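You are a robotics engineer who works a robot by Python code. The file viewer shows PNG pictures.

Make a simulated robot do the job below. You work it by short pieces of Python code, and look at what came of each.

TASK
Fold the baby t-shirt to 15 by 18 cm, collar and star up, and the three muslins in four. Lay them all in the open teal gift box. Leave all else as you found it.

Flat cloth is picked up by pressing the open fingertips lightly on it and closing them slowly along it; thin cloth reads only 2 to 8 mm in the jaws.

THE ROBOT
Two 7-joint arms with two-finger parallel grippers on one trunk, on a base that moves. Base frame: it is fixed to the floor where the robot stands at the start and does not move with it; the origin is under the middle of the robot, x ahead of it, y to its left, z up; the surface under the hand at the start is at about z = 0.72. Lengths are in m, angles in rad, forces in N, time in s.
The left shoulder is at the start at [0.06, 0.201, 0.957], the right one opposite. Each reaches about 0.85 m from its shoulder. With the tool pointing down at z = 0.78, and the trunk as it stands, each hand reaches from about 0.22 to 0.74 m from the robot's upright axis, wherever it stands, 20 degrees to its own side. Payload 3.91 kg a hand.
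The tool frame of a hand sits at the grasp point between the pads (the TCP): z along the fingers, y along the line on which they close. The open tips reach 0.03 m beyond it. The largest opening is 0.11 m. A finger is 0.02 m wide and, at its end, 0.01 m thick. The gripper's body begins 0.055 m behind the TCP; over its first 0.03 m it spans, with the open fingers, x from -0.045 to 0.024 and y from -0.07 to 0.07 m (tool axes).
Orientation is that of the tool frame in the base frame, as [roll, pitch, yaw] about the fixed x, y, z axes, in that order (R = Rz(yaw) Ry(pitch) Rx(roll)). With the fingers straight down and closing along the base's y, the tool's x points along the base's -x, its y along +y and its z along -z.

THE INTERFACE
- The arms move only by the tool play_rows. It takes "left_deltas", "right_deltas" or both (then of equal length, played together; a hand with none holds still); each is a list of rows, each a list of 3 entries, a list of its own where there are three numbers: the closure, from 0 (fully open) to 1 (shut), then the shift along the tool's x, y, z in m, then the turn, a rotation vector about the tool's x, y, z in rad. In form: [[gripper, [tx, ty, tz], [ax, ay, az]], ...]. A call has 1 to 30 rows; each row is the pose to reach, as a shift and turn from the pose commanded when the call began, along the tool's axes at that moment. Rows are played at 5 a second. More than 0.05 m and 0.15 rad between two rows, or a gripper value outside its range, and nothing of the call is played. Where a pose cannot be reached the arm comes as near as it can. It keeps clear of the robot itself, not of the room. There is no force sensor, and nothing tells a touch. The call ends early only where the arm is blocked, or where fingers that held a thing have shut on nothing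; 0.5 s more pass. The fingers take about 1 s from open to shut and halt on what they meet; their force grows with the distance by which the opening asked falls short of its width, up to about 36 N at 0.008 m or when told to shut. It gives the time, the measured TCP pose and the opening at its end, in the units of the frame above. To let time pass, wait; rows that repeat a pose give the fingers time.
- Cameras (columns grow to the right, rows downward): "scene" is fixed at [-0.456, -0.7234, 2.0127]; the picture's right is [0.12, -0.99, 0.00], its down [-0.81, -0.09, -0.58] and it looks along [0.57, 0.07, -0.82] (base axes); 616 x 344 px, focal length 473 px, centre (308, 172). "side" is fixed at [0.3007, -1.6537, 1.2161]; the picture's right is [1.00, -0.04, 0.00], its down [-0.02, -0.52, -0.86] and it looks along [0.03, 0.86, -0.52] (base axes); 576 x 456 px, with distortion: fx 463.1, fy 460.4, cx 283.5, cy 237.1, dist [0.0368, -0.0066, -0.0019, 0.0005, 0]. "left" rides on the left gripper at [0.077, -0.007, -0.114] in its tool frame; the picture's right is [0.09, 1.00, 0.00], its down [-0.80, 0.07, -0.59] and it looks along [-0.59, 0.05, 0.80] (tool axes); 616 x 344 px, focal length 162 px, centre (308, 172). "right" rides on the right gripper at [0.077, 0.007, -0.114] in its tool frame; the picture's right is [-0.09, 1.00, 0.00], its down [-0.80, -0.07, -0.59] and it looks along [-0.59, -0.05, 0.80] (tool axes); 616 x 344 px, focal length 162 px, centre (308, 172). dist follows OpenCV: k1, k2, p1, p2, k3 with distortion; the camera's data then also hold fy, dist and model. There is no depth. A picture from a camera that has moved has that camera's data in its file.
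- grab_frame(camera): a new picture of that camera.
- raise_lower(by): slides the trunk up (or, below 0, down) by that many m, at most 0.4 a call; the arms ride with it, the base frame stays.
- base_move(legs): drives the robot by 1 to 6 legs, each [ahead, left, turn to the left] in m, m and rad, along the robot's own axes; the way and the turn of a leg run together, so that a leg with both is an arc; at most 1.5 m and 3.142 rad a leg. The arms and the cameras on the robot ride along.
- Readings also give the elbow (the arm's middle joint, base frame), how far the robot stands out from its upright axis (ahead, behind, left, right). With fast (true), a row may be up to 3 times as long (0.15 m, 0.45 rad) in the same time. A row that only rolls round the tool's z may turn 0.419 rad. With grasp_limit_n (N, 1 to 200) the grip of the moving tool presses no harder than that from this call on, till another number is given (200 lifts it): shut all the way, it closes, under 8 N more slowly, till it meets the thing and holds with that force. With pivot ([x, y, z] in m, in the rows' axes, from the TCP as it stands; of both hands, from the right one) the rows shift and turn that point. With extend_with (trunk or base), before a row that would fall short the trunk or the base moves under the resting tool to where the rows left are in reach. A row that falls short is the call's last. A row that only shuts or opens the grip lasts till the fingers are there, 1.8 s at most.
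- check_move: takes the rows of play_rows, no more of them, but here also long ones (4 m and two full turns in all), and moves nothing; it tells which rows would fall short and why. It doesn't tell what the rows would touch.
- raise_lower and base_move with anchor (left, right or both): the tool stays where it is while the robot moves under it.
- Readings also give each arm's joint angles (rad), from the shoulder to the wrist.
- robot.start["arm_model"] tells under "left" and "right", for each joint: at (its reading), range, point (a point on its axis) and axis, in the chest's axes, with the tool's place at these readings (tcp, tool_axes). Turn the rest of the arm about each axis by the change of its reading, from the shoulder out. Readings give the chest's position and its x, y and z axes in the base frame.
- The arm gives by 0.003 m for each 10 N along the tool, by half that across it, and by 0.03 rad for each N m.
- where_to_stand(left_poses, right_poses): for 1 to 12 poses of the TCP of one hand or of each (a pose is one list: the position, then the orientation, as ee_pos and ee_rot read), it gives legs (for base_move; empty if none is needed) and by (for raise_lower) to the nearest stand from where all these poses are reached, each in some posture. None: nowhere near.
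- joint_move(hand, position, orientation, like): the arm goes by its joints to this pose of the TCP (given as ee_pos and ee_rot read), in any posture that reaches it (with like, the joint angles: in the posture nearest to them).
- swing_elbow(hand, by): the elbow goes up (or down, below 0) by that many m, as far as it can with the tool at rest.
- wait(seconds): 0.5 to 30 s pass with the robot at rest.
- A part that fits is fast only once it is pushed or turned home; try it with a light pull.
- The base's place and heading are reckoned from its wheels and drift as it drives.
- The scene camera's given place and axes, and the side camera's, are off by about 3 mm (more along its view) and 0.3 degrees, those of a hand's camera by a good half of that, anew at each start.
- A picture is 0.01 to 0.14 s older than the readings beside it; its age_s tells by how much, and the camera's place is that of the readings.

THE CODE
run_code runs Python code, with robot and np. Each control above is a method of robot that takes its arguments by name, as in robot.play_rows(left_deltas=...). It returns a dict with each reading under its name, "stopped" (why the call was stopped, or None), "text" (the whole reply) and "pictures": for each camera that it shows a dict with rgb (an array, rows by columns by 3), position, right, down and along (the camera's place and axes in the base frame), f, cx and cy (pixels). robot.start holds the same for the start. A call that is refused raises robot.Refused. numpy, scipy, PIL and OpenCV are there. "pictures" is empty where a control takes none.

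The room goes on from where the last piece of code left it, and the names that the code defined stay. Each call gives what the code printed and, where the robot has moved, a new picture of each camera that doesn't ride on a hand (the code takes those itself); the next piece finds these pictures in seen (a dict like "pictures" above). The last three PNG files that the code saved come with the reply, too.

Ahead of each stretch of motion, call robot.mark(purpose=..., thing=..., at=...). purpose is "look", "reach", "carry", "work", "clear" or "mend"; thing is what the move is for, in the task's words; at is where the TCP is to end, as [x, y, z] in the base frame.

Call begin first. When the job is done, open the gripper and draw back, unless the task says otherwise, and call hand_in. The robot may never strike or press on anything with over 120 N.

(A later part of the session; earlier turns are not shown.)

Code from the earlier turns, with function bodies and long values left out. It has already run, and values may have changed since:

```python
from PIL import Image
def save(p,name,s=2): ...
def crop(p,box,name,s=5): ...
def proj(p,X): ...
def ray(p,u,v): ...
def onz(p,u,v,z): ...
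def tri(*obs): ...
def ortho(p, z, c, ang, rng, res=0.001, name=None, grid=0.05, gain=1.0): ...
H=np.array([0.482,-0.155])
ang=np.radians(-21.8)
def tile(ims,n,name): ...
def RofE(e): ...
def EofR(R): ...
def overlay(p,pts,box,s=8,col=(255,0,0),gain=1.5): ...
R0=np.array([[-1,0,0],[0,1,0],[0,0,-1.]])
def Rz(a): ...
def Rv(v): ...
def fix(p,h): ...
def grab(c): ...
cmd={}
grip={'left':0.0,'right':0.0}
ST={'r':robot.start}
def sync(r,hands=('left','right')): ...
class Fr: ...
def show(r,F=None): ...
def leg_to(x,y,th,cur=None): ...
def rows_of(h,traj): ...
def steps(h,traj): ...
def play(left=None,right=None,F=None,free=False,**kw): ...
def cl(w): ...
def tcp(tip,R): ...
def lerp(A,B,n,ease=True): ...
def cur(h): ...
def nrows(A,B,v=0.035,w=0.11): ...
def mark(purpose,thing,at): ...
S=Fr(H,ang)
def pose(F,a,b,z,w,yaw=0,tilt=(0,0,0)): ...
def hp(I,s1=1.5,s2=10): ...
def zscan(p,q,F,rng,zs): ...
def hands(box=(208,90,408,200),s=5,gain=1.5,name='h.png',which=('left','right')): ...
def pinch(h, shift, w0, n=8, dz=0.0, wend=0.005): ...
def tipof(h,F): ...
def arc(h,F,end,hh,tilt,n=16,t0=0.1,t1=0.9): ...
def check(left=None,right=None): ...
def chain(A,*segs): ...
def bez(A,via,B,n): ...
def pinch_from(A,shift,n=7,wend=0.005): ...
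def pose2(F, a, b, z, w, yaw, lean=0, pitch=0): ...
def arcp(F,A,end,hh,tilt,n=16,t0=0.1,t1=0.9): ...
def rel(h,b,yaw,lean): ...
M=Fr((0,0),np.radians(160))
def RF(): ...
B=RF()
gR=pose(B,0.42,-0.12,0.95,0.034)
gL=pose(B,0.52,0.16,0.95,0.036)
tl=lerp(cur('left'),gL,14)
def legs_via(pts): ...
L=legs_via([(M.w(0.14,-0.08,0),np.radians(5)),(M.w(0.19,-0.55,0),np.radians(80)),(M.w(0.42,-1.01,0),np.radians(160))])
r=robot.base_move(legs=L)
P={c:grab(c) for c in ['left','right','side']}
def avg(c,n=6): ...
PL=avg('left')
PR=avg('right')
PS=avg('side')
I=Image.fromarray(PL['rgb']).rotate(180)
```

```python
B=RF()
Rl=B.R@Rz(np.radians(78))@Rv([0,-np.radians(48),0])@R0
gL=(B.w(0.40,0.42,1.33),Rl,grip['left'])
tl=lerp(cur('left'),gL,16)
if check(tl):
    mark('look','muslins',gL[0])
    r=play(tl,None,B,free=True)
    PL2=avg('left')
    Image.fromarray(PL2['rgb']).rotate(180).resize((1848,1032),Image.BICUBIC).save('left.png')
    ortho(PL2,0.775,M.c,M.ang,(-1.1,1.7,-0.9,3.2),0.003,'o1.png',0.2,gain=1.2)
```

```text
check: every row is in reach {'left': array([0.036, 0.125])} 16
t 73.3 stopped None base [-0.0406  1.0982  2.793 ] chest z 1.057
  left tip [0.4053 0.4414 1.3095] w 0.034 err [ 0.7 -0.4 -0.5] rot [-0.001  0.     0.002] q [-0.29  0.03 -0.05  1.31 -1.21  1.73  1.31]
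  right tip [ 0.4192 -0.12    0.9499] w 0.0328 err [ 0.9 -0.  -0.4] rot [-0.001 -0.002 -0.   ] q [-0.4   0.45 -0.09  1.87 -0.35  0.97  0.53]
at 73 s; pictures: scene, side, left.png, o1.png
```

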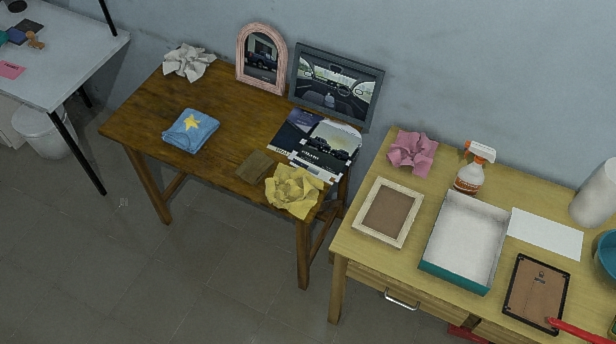

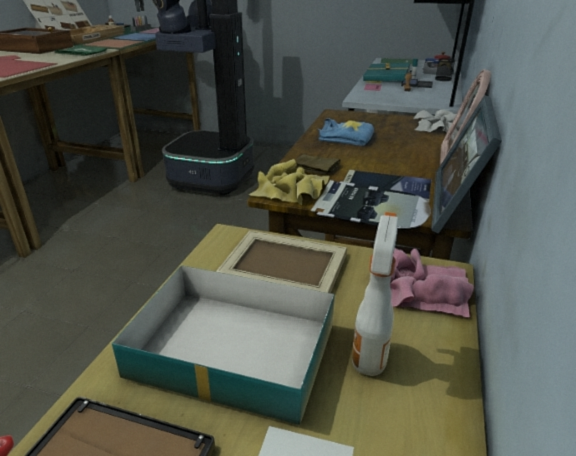

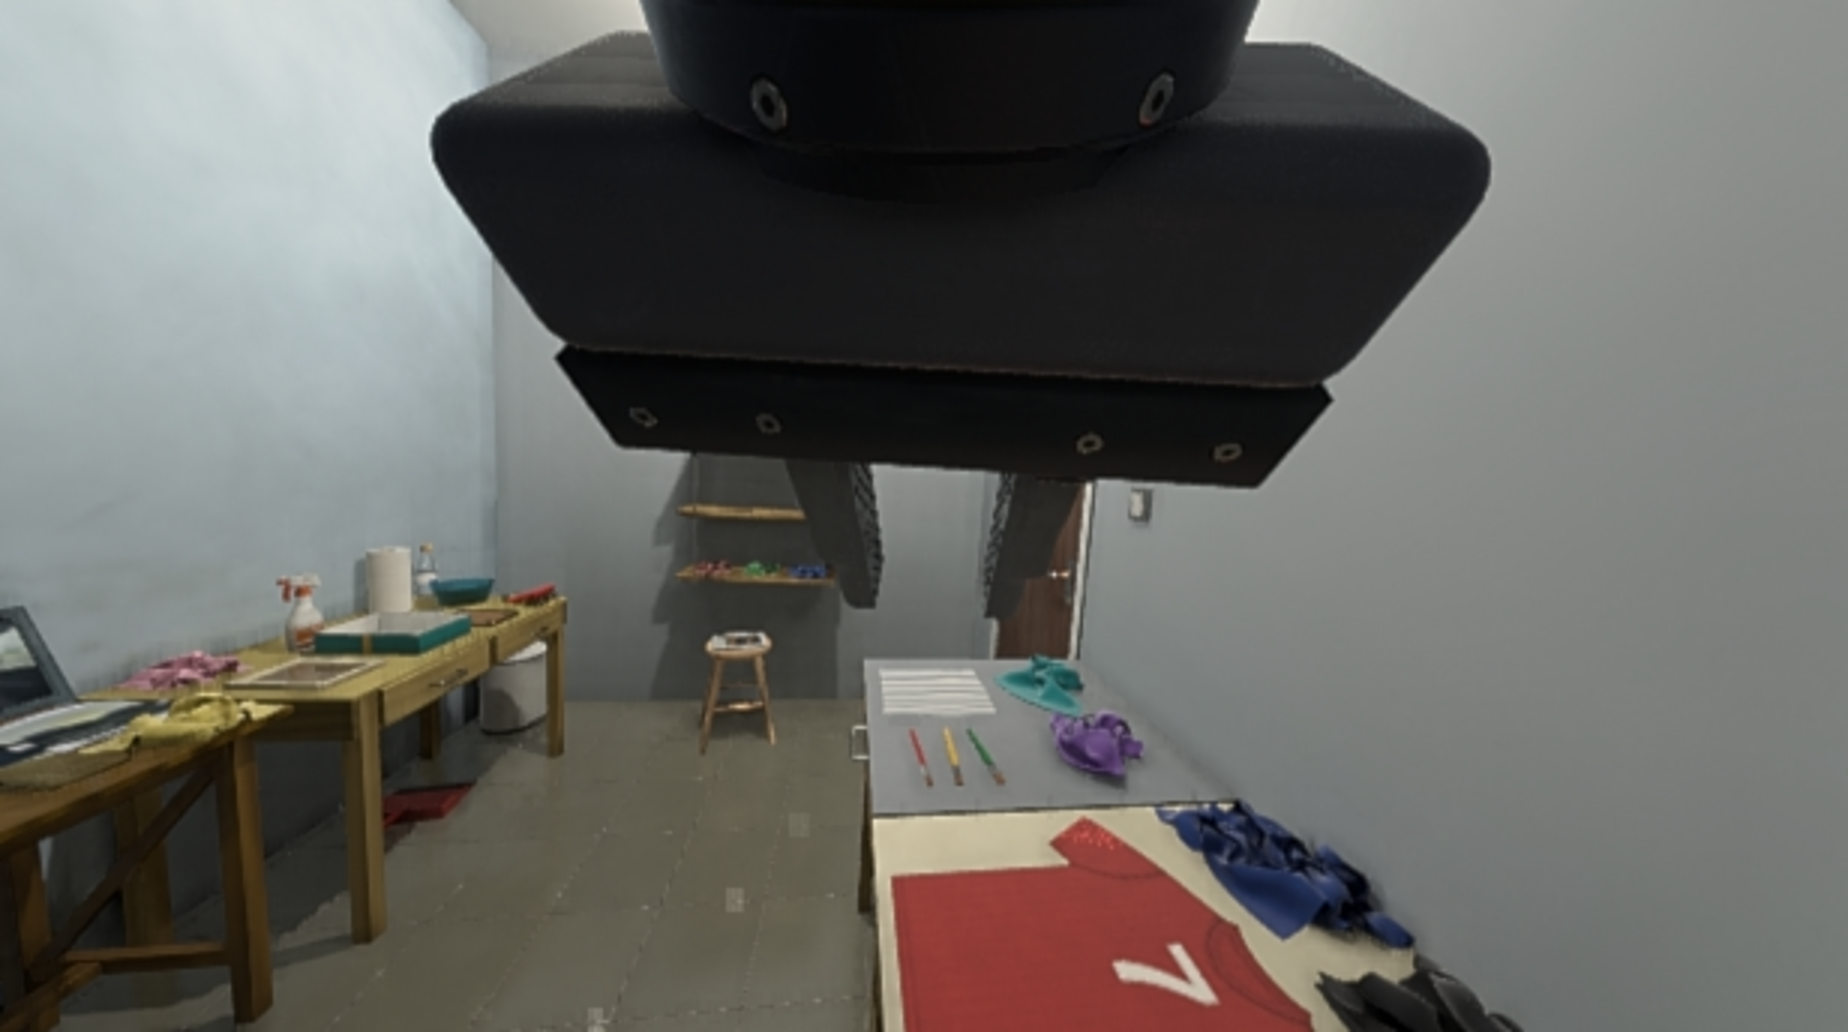

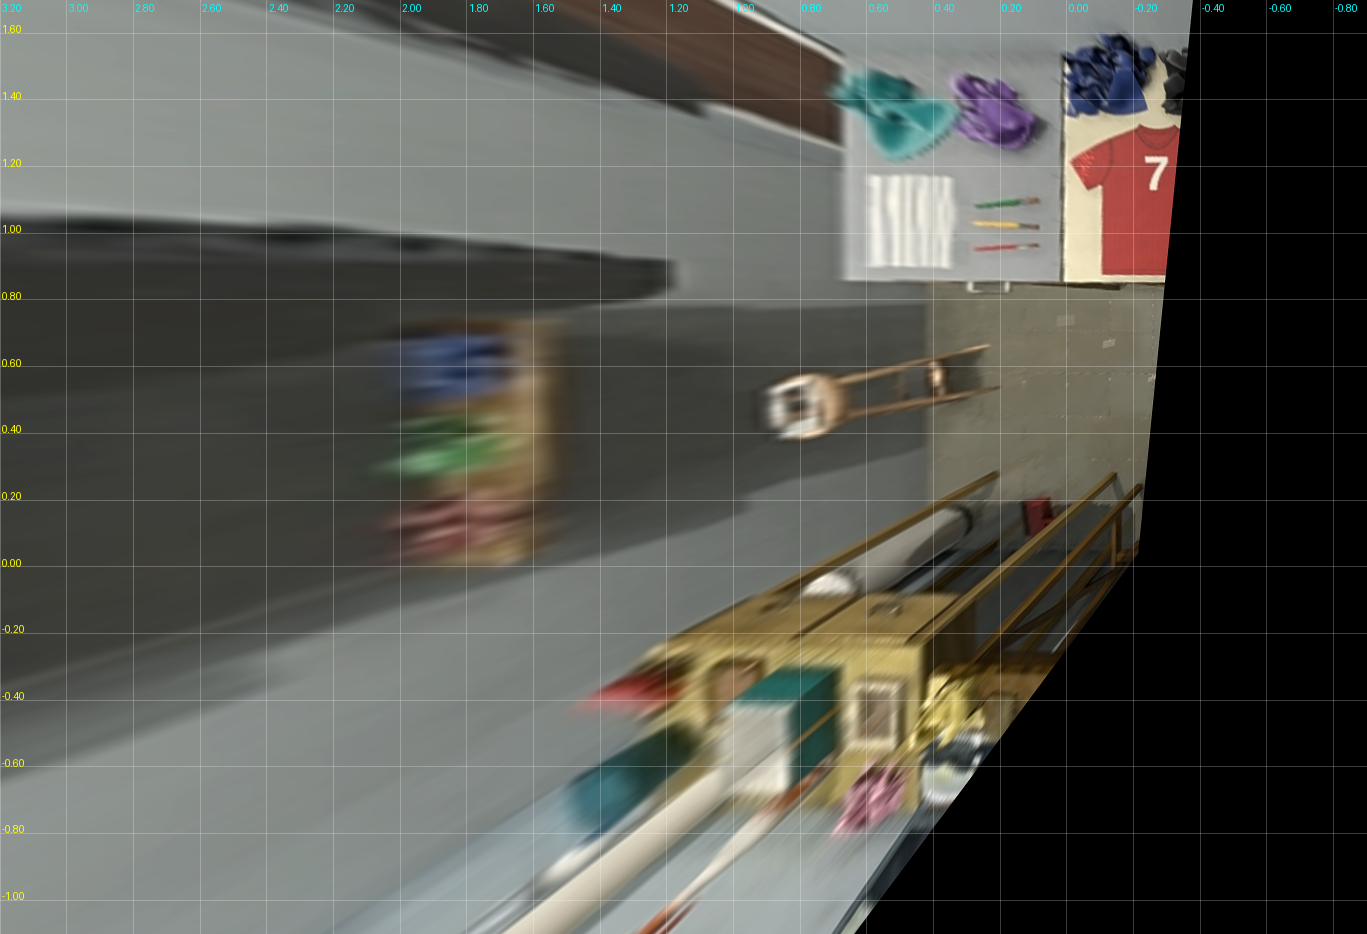

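```python
I=Image.fromarray(PL2['rgb']).rotate(180)
a=I.crop((215,160,295,260)).resize((800,1000),Image.LANCZOS); b=I.crop((280,205,390,275)).resize((1100,700),Image.LANCZOS)
tile([a,b],2,'c1.png')
Image.fromarray(np.clip(255*(PS['rgb']/255)**0.8,0,255).astype(np.uint8)).crop((15,0,135,50)).resize((1680,700),Image.LANCZOS).save('c2.png')
I.crop((0,160,200,290)).resize((1600,1040),Image.LANCZOS).save('c3.png')
```

```text
at 73 s; pictures: c2.png, c3.png
```

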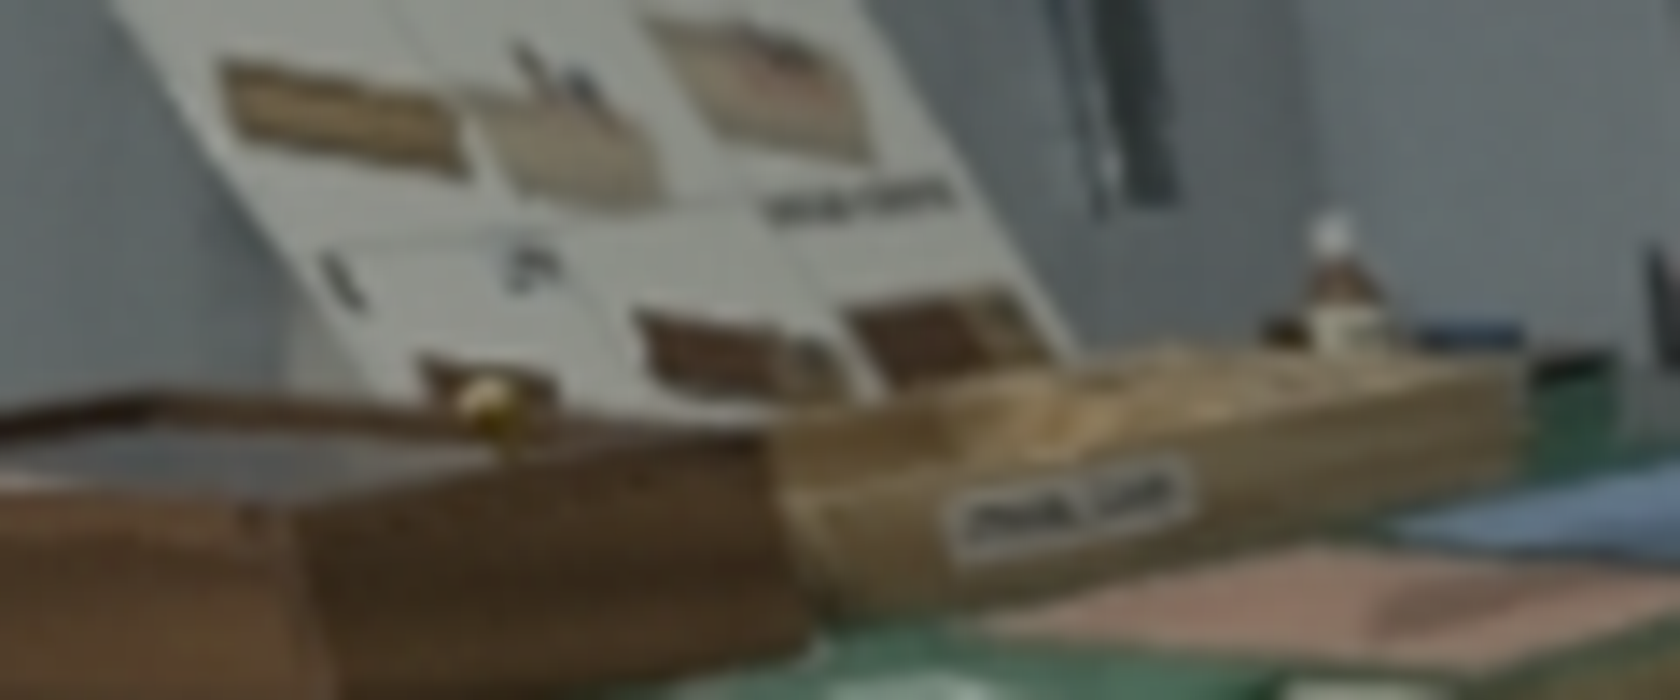

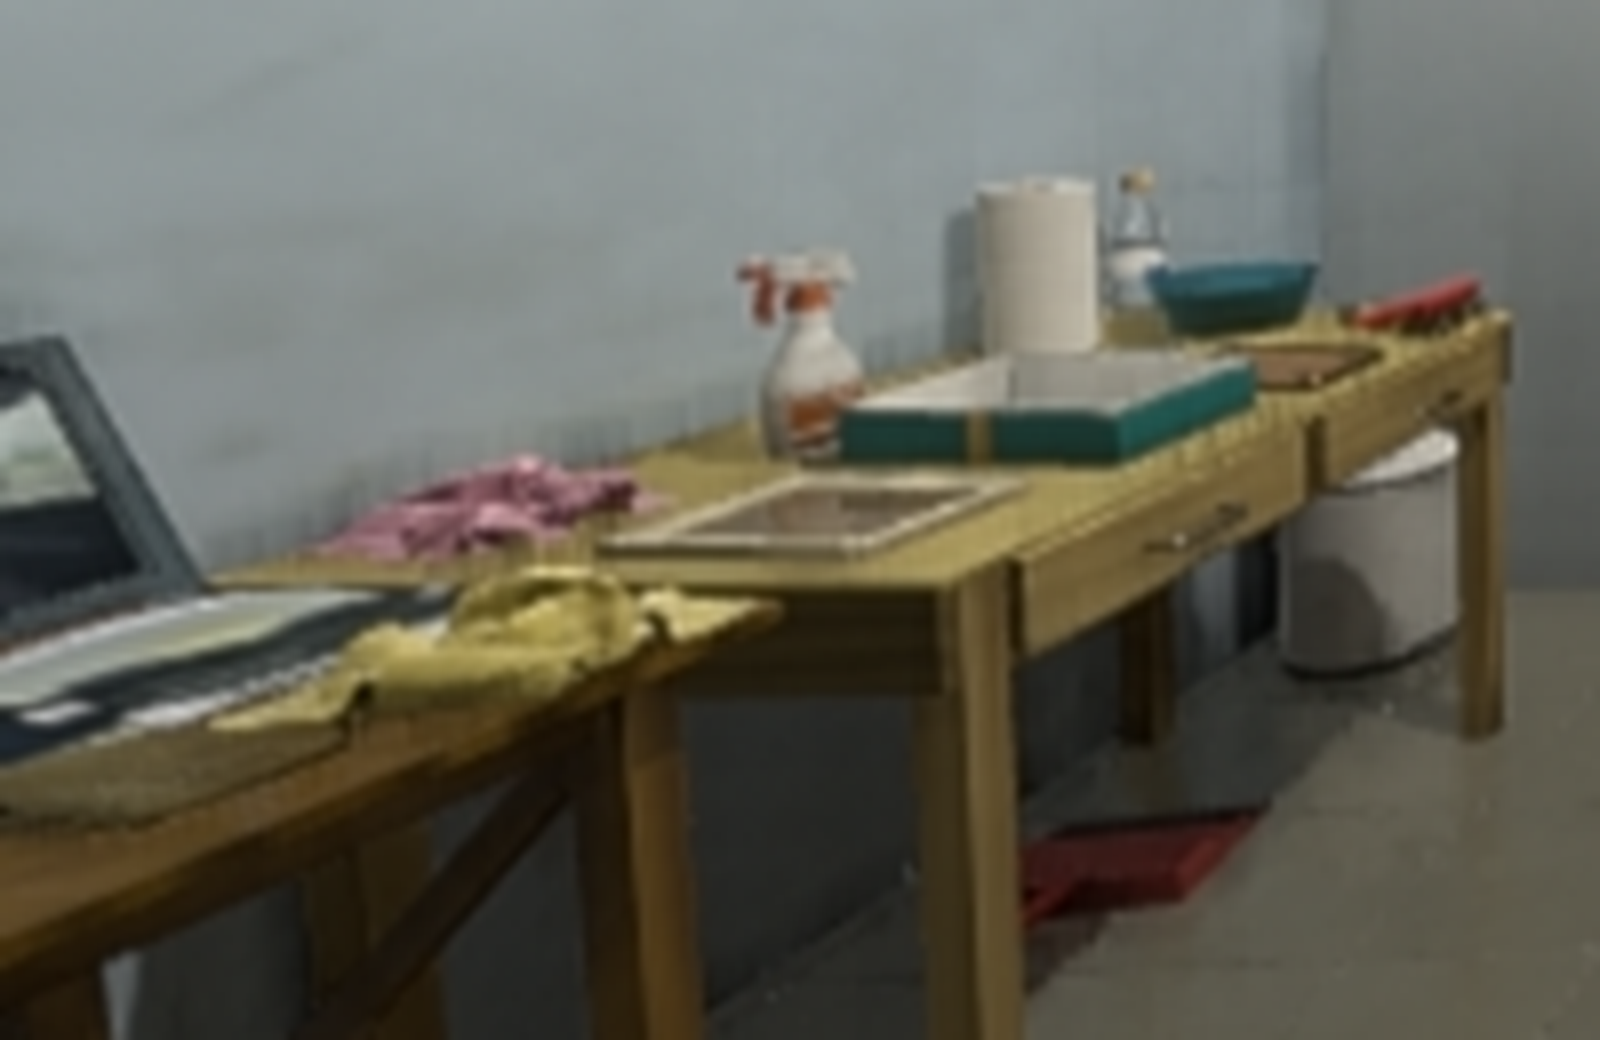

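View /workdir/runs/start0/c1.png

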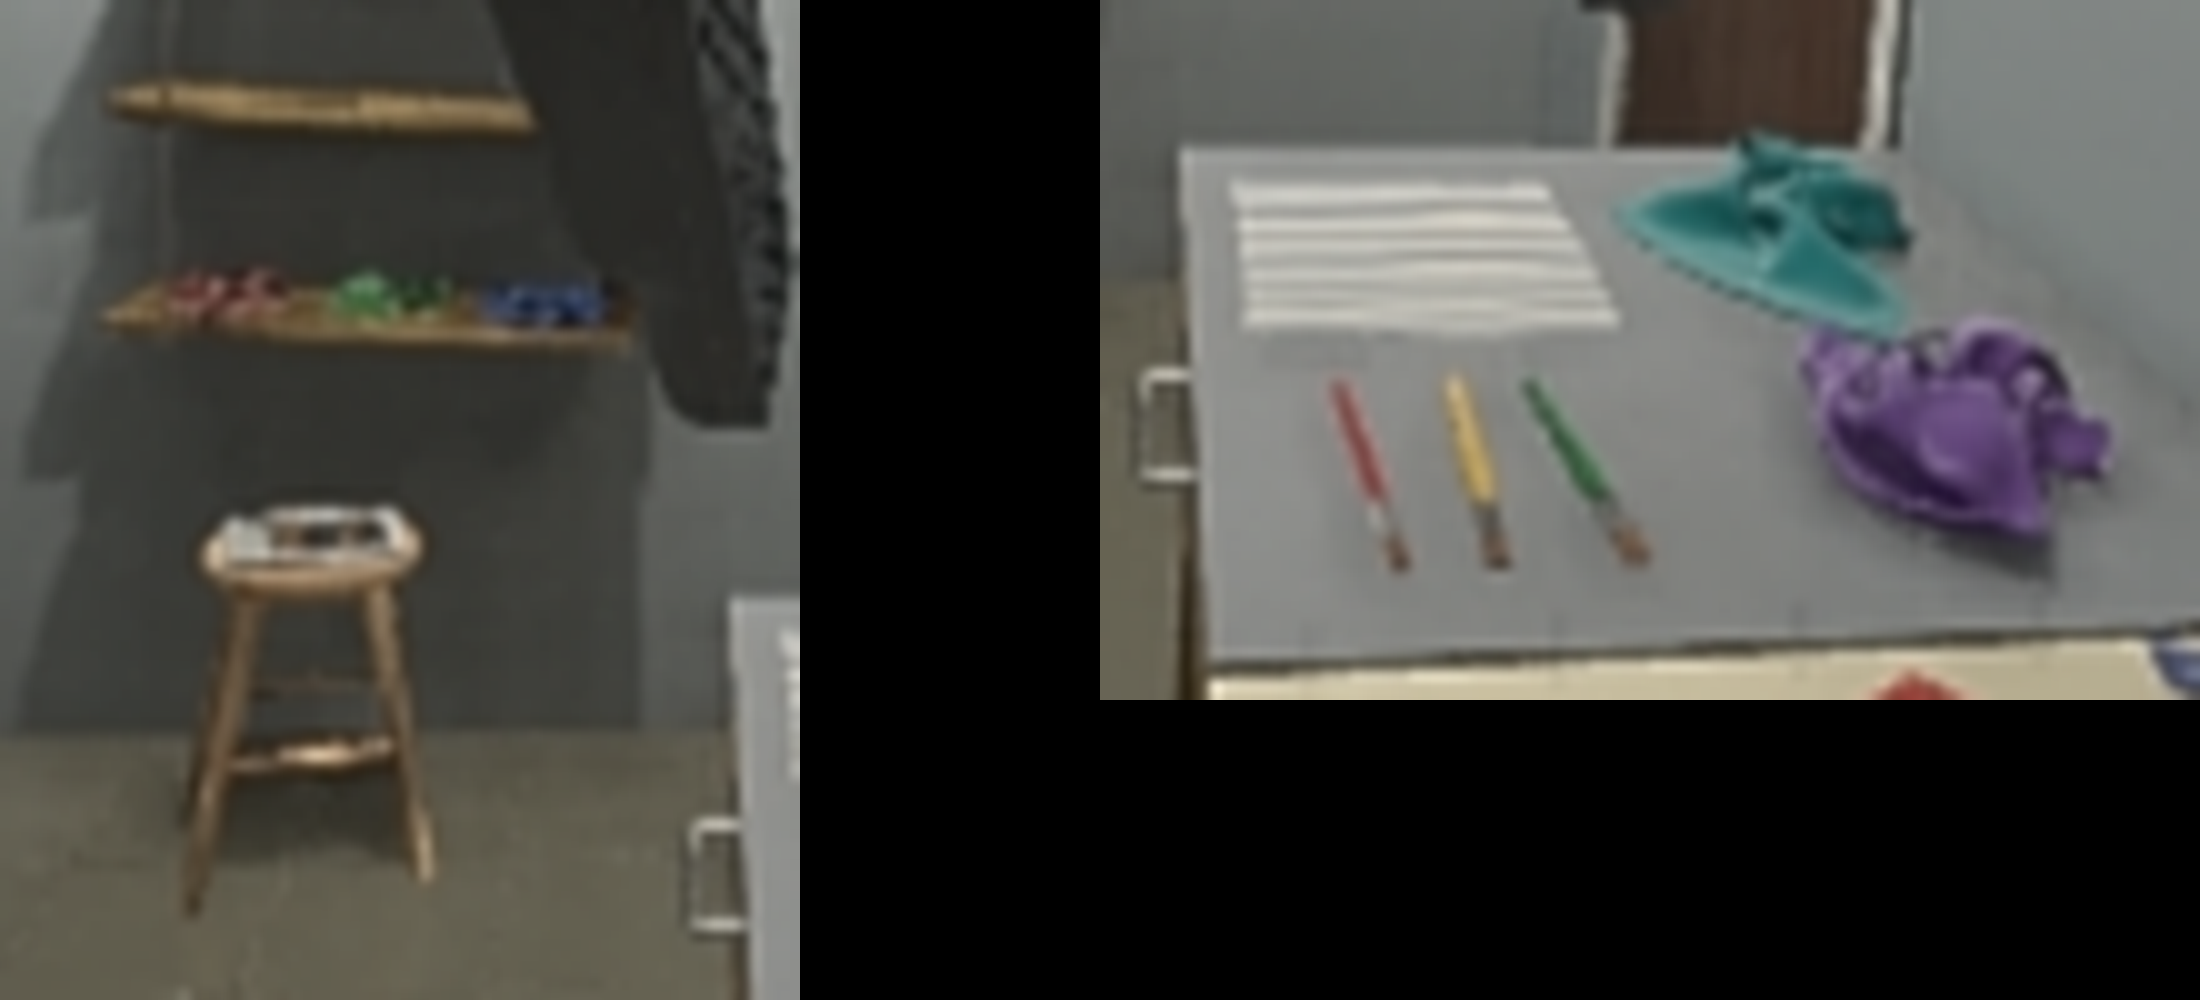

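```python
print('wall foot',[np.round(M.l(onz(PR,616-u/2,344-v/2,0)),3) for u,v in [(835,520),(912,680)]])
def orthoF(p,F,z,rng,res=0.0005,name=None,grid=0.02,gain=1.2): return ortho(p,z,F.c,F.ang,rng,res,name,grid,gain)
def tri2(a,b): 
    X,e=tri((PL,616-a[0]/2,344-a[1]/2),(PR,616-b[0]/2,344-b[1]/2)); return np.round(M.l(X),4),e
print(tri2((721,568),(413,455)),tri2((1051,597),(669,432)),tri2((1098,600),(702,428)))
B=RF(); ZT=0.776
def foldA(F,sg,anear,afar,bstart,bend,z,w=0.036,n=16,tn=0.6,tf=0.5,pf=-0.25,pn=-0.08):
    # sg=+1: from the left edge to the right (left hand far); sg=-1: mirrored
    N=pose2(F,anear,bstart,z,0,0); Fa=pose2(F,afar,bstart,z,0,0)
    an=arcp(F,N,(anear,bend,z+0.013),0.075,(sg*tn,pn,0),n); af=arcp(F,Fa,(afar,bend,z+0.013),0.075,(sg*tf,pf,0),n)
    return ([Fa]+af,[N]+an) if sg>0 else ([N]+an,[Fa]+af)
for A0 in (0.365,):
  for Bc in (0.04,0.07,0.10):
    l,rr=foldA(B,1,A0+0.014,A0+0.241,Bc+0.095,Bc-0.086,ZT)
    preL=lerp(cur('left'),l[0],5); preR=lerp(cur('right'),rr[0],5)
    print(A0,Bc); check(preL+l,preR+rr)
```

```text
wall foot [array([ 0.854, -1.796,  0.   ]), array([ 0.515, -1.814,  0.   ])]
(array([ 0.8742, -0.9453,  0.7765]), [array([-0.1,  0.5]), array([ 0.2, -0.4])]) (array([ 0.8761, -1.1968,  0.7774]), [array([ 0.1, -0.3]), array([-0. ,  0.2])]) (array([ 0.8771, -1.2307,  0.778 ]), [array([ 0.1, -0.3]), array([-0. ,  0.2])])
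0.365 0.04
check: every row is in reach {'left': array([0.16 , 0.398]), 'right': array([0.079, 0.058])} 22
0.365 0.07
check: every row is in reach {'left': array([0.157, 0.398]), 'right': array([0.086, 0.058])} 22
0.365 0.1
check: every row is in reach {'left': array([0.154, 0.398]), 'right': array([0.092, 0.058])} 22
at 73 s; pictures: scene, side
```

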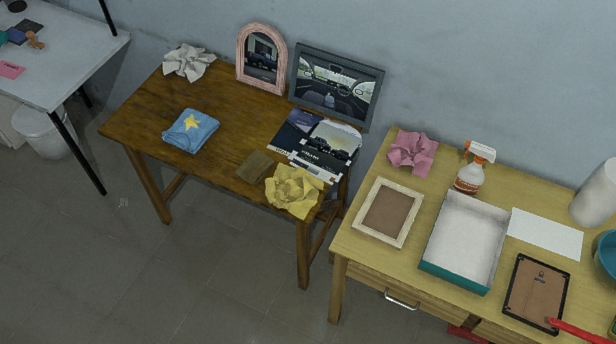

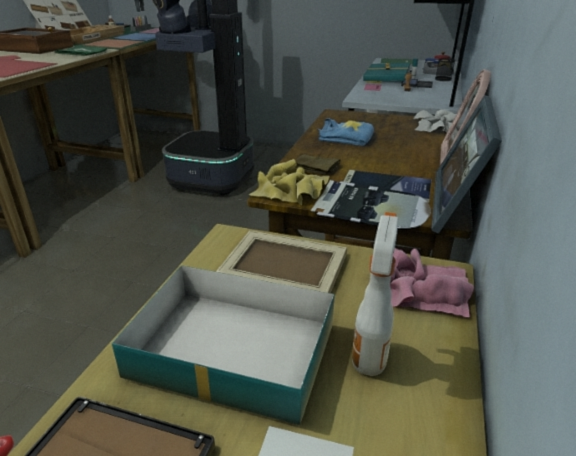

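```python
mark('reach','orange muslin',M.w(1.116,-0.972,0.807))
r=robot.base_move(legs=legs_via([(M.w(0.512,-1.135,0),M.ang)])); sync(r); show(r,M)
gL=pose2(M,1.114,-0.975,0.803,0.036,0); gR=pose2(M,0.890,-0.972,0.803,0.036,0)
tl=bez(cur('left'),[M.w(1.08,-0.88,1.05)],gL,19); tr=lerp(cur('right'),cur('right'),6)+bez(cur('right'),[M.w(0.88,-1.02,0.92)],gR,13)
def both(F,z,rl,rr,res=0.0005,n=2,name='t.png',gain=1.2):
    for h in ('left','right'): P[h]=grab(h)
    tile([orthoF(P['left'],F,z,rl,res,gain=gain),orthoF(P['right'],F,z,rr,res,gain=gain)],n,name)
if check(tl,tr):
    r=play(tl,tr,M,free=True)
    both(M,0.7765,(1.0,1.2,-1.26,-0.88),(0.8,1.0,-1.26,-0.88),0.0003,1)
```

```text
t 75.0 stopped None base [-0.0921  1.2404  2.785 ] chest z 1.057
  left tip [ 0.9172 -0.6935  1.3097] w 0.034 err [0. 0. 0.] rot [0. 0. 0.] q [-0.29  0.03 -0.05  1.31 -1.21  1.73  1.31]
  right tip [ 0.9313 -1.2549  0.9497] w 0.0328 err [0. 0. 0.] rot [0. 0. 0.] q [-0.4   0.45 -0.09  1.87 -0.35  0.97  0.53]
check: every row is in reach {'left': array([0.041, 0.106]), 'right': array([0.035, 0.   ])} 19
t 79.9 stopped None base [-0.0921  1.2405  2.785 ] chest z 1.058
  left tip [ 1.114  -0.9745  0.8033] w 0.034 err [0.1 0.6 0.3] rot [ 0.003 -0.003  0.   ] q [ 0.07  1.08  0.24  1.18 -0.67  1.02  0.44]
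  right tip [ 0.8898 -0.9709  0.8032] w 0.0357 err [-0.3  1.1  0.2] rot [0.    0.002 0.002] q [-0.84  1.17 -0.03  1.48 -0.3   0.78  1.07]
at 80 s; pictures: scene, side, t.png
```

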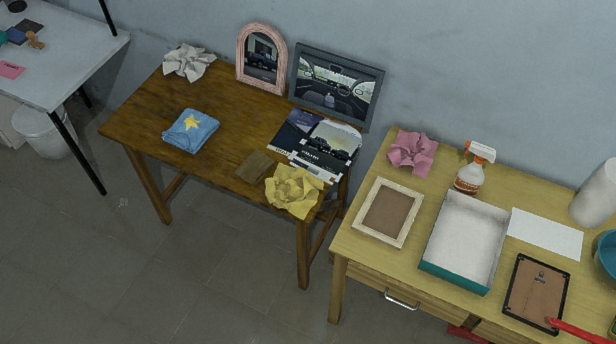

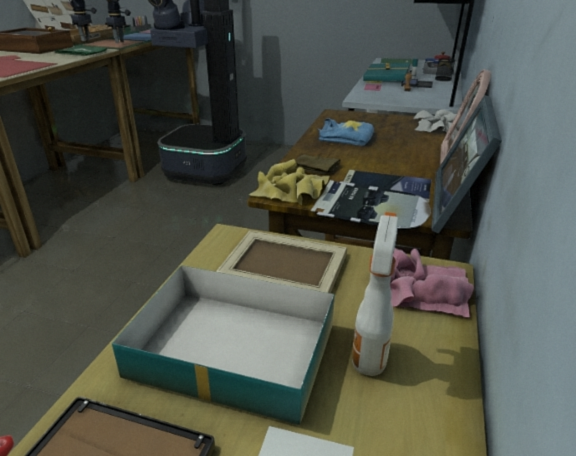

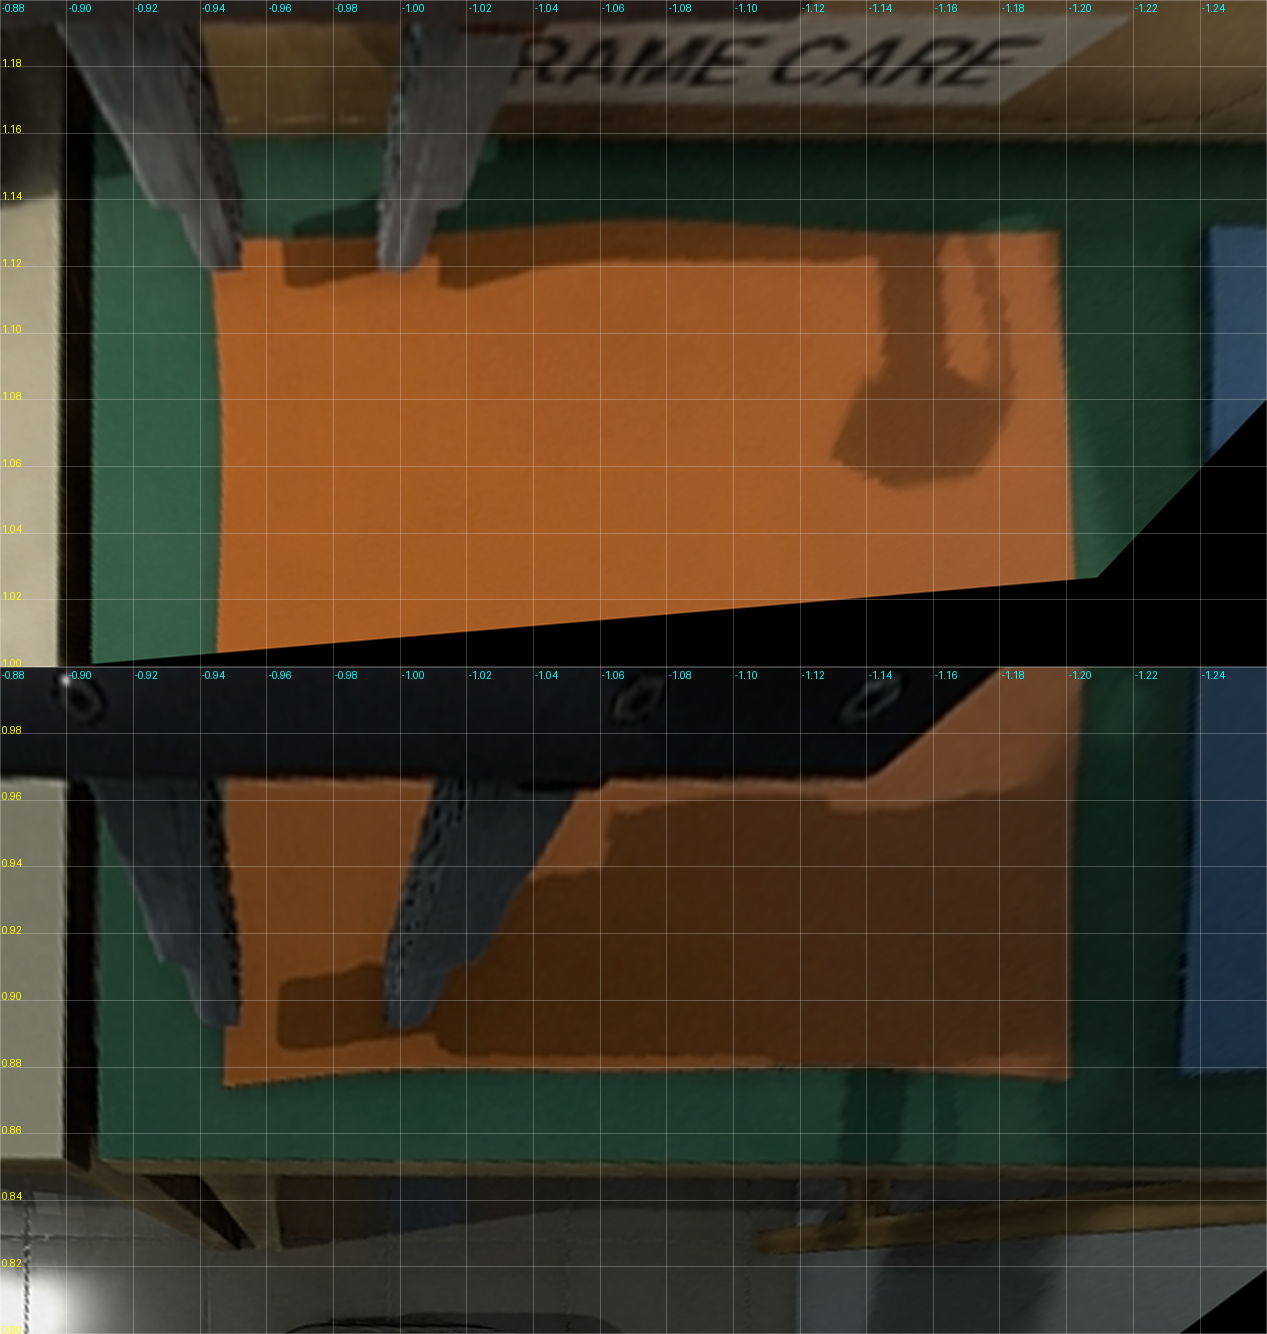

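```python
ma=M.R[:,0]; mb=M.R[:,1]
gL=pose2(M,1.116,-0.968,0.7750,0.034,0); gR=pose2(M,0.889,-0.972,0.7750,0.036,0)
tl=lerp(cur('left'),gL,4); tr=lerp(cur('right'),gR,4)
r=play(tl,tr,M)
ez=[r[h+'_ee_pos'][2]-cmd[h][0][2] for h in('left','right')]
if min(ez)>0.001 and max(ez)<0.0042:
    mark('work','orange muslin',M.w(1.116,-1.16,0.82))
    r=play(pinch_from(gL,-mb*0.6,8),pinch_from(gR,-mb*0.6,8),M)
both(M,0.7765,(1.0,1.2,-1.26,-0.88),(0.8,1.0,-1.26,-0.88),0.0003,1)
```

```text
t 81.1 stopped None base [-0.092   1.2405  2.785 ] chest z 1.058
  left tip [ 1.1156 -0.969   0.7801] w 0.034 err [-0.4 -1.1  5.1] rot [-0.001  0.001 -0.002] q [ 0.08  1.12  0.22  1.16 -0.68  0.99  0.43]
  right tip [ 0.889  -0.9721  0.7803] w 0.0357 err [-0.1 -0.1  5.3] rot [0.001 0.003 0.002] q [-0.83  1.22 -0.04  1.47 -0.31  0.73  1.07]
at 81 s; pictures: scene, side, t.png
```

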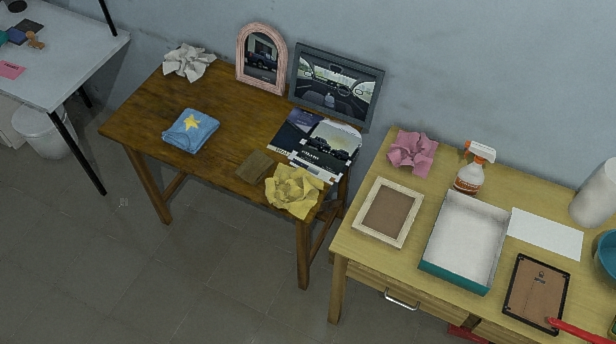

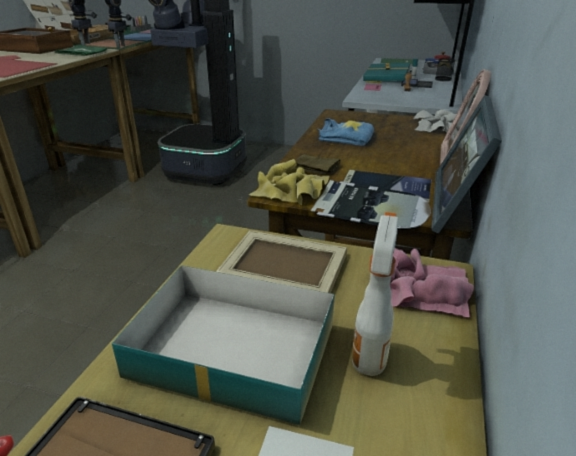

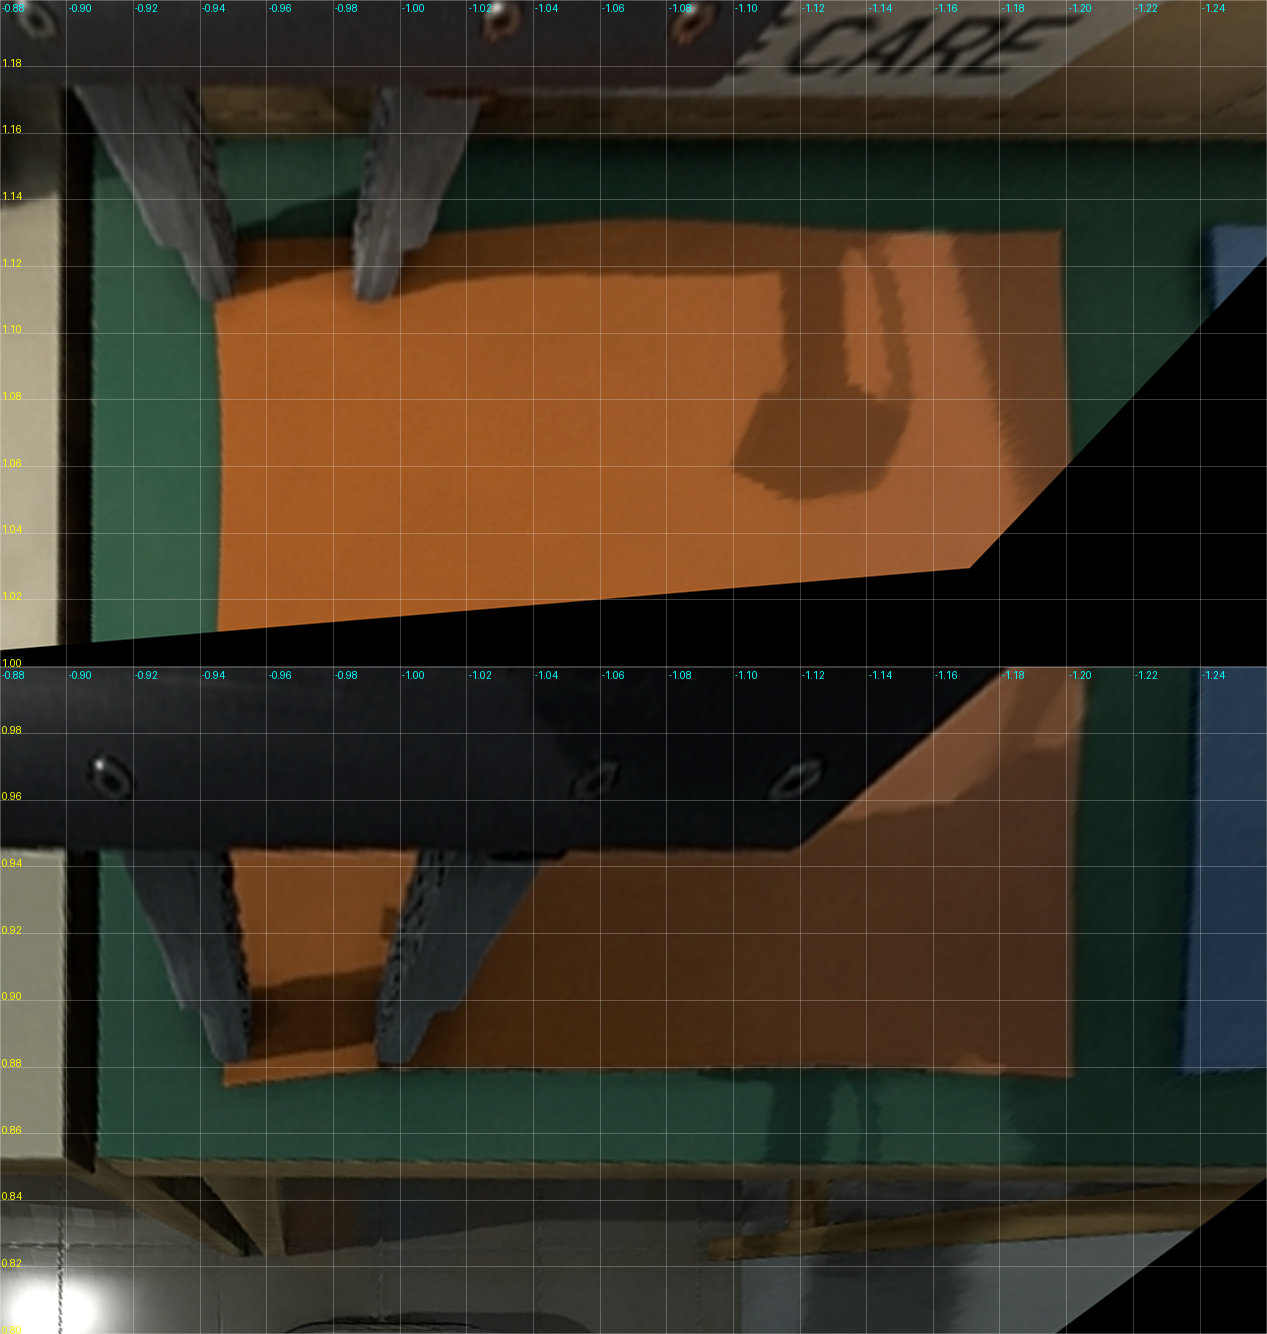

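```python
ZC=0.7802
gL=pose2(M,1.116,-0.968,ZC-0.0022,0.034,0); gR=pose2(M,0.889,-0.972,ZC-0.0022,0.036,0)
mark('work','orange muslin',M.w(1.116,-1.16,0.82))
r=play([gL]+pinch_from(gL,-mb*0.6,8),[gR]+pinch_from(gR,-mb*0.6,8),M)
both(M,0.778,(1.0,1.2,-1.26,-0.88),(0.8,1.0,-1.26,-0.88),0.0003,1)
```

```text
t 83.6 stopped None base [-0.0921  1.2405  2.785 ] chest z 1.058
  left tip [ 1.1164 -0.9753  0.7801] w 0.0 err [0.4 1.2 2.1] rot [-0.005  0.002  0.   ] q [ 0.07  1.13  0.22  1.16 -0.68  0.99  0.45]
  right tip [ 0.8893 -0.9806  0.7803] w 0.0 err [0.2 0.6 2.3] rot [-0.003  0.003 -0.002] q [-0.83  1.2  -0.04  1.51 -0.31  0.71  1.06]
at 84 s; pictures: scene, side, t.png
```

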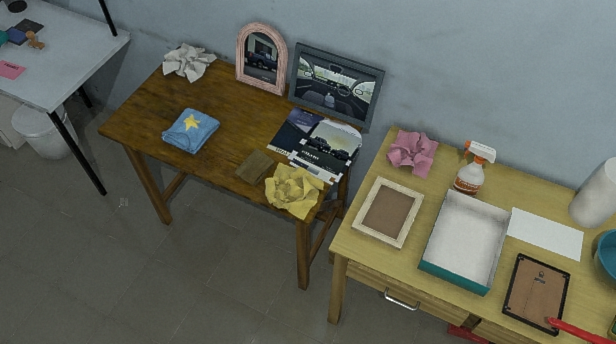

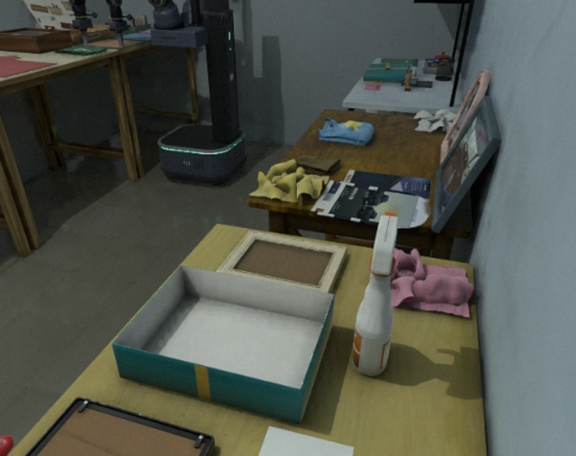

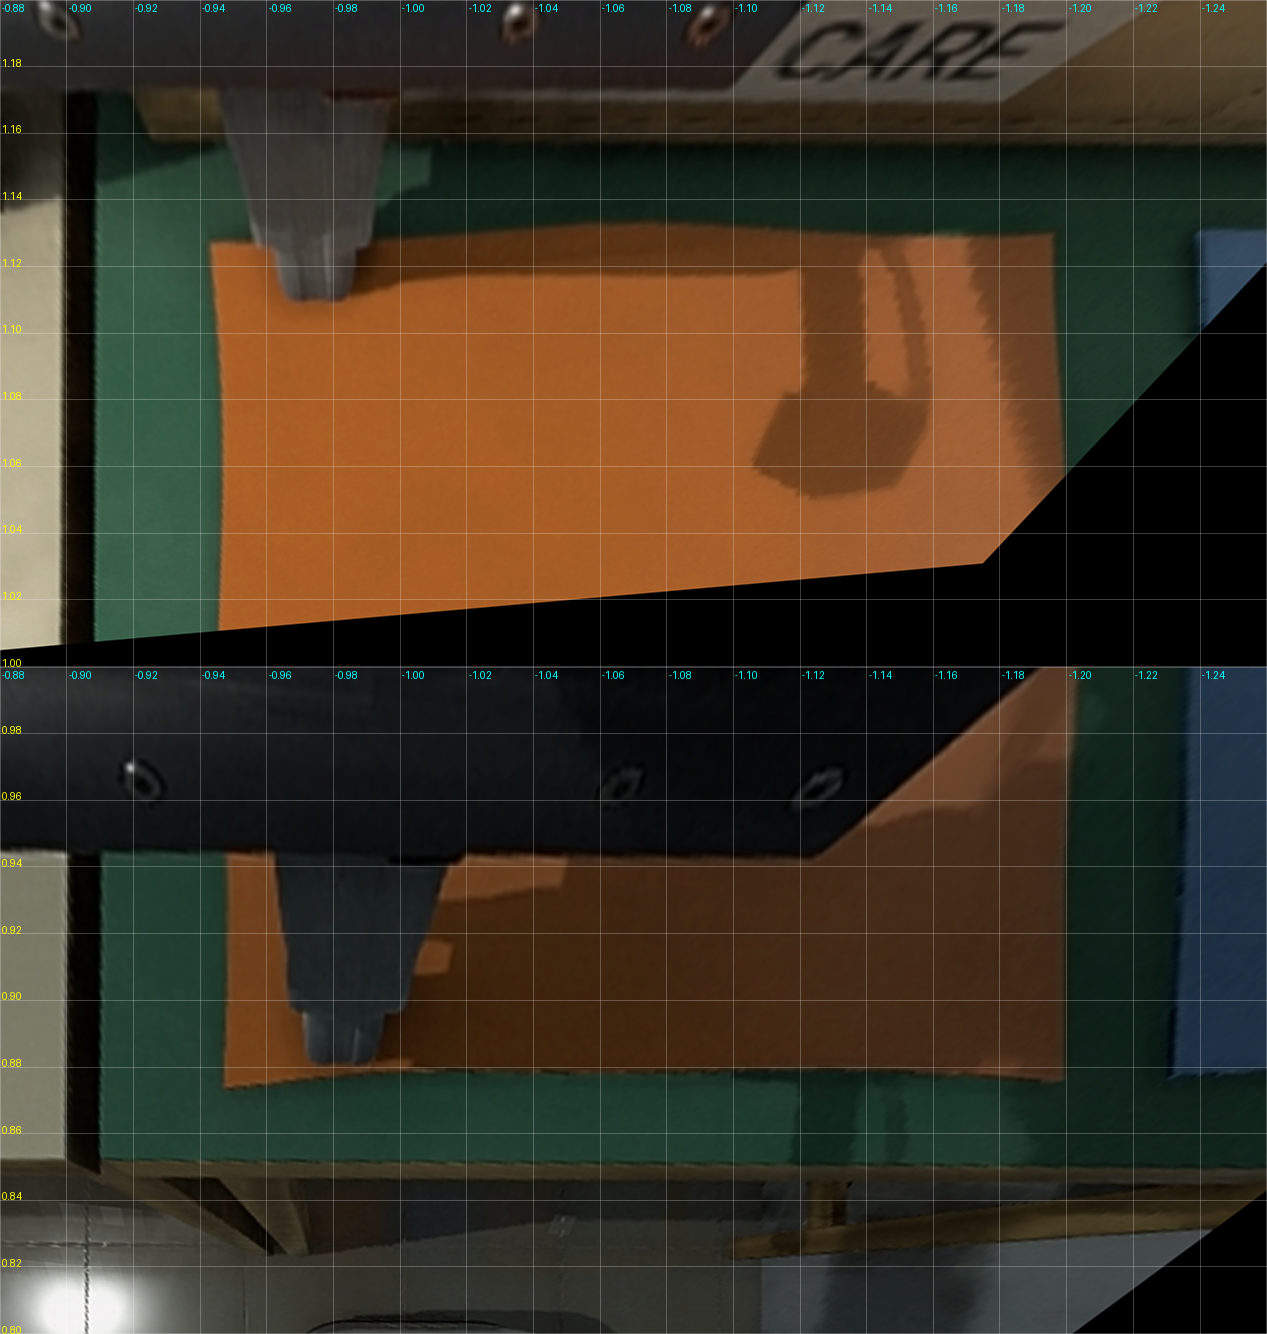

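```python
B=RF()
gL=pose2(B,0.42,0.27,1.0,0.036,0); gR=pose2(B,0.50,-0.03,1.0,0.06,np.pi/2)
l0=cur('left');r0=cur('right')
tl=lerp(l0,(l0[0]+[0,0,0.03],l0[1],1.0),2); tl+=bez(tl[-1],[tl[-1][0]+[0,0,0.15]],gL,14)
tr=lerp(r0,(r0[0]+[0,0,0.03],r0[1],1.0),2); tr+=bez(tr[-1],[B.w(0.38,-0.05,0.95)],gR,14)
if check(tl,tr):
    mark('clear','orange square (not a muslin)',gR[0])
    r=play(tl,tr,B,free=True)
    both(M,0.778,(0.8,1.2,-1.3,-0.85),(0.8,1.2,-1.3,-0.85),0.001,2)
    L=legs_via([(M.w(0.25,-0.97,0),np.radians(195)),(M.w(0.17,-0.40,0),np.radians(275)),(S.w(-0.39,0.02,0),ang)]); print(np.round(L,3))
    mark('reach','baby t-shirt',S.w(0.16,0,0.755))
    r=robot.base_move(legs=L); sync(r); show(r,S)
    P={c:avg(c,3) for c in ['left','right','side','scene']}
    tile([orthoF(P[c],S,0.7195,(-0.1,0.5,-0.65,0.35),0.001,None,0.05,1.4) for c in('left','right')],1,'o1.png')
```

```text
check: every row is in reach {'left': array([0.028, 0.001]), 'right': array([0.03 , 0.143])} 16
t 88.1 stopped None base [-0.0921  1.2405  2.785 ] chest z 1.057
  left tip [0.4197 0.2695 1.0001] w 0.035 err [-0.4 -0.6  0.1] rot [-0.003  0.003  0.001] q [ 0.25  0.24  0.3   1.81 -0.46  1.16  0.23]
  right tip [ 0.4994 -0.0308  0.9999] w 0.061 err [-0.5 -0.9 -0.1] rot [-0.003 -0.003 -0.005] q [-0.24  0.71  0.36  1.39 -0.55  1.31 -0.81]
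[[-0.203  0.238  0.618]
 [ 0.575  0.244  1.396]
 [ 0.454 -0.14   1.103]]
t 96.5 stopped None base [ 0.1325  0.0049 -0.387 ] chest z 1.057
  left tip [0.0301 0.2798 1.0006] w 0.035 err [0. 0. 0.] rot [0. 0. 0.] q [ 0.25  0.23  0.3   1.81 -0.46  1.16  0.23]
  right tip [ 0.1064 -0.0218  1.0007] w 0.061 err [0. 0. 0.] rot [0. 0. 0.] q [-0.24  0.71  0.36  1.39 -0.55  1.31 -0.81]
at 97 s; pictures: scene, side, t.png, o1.png
```

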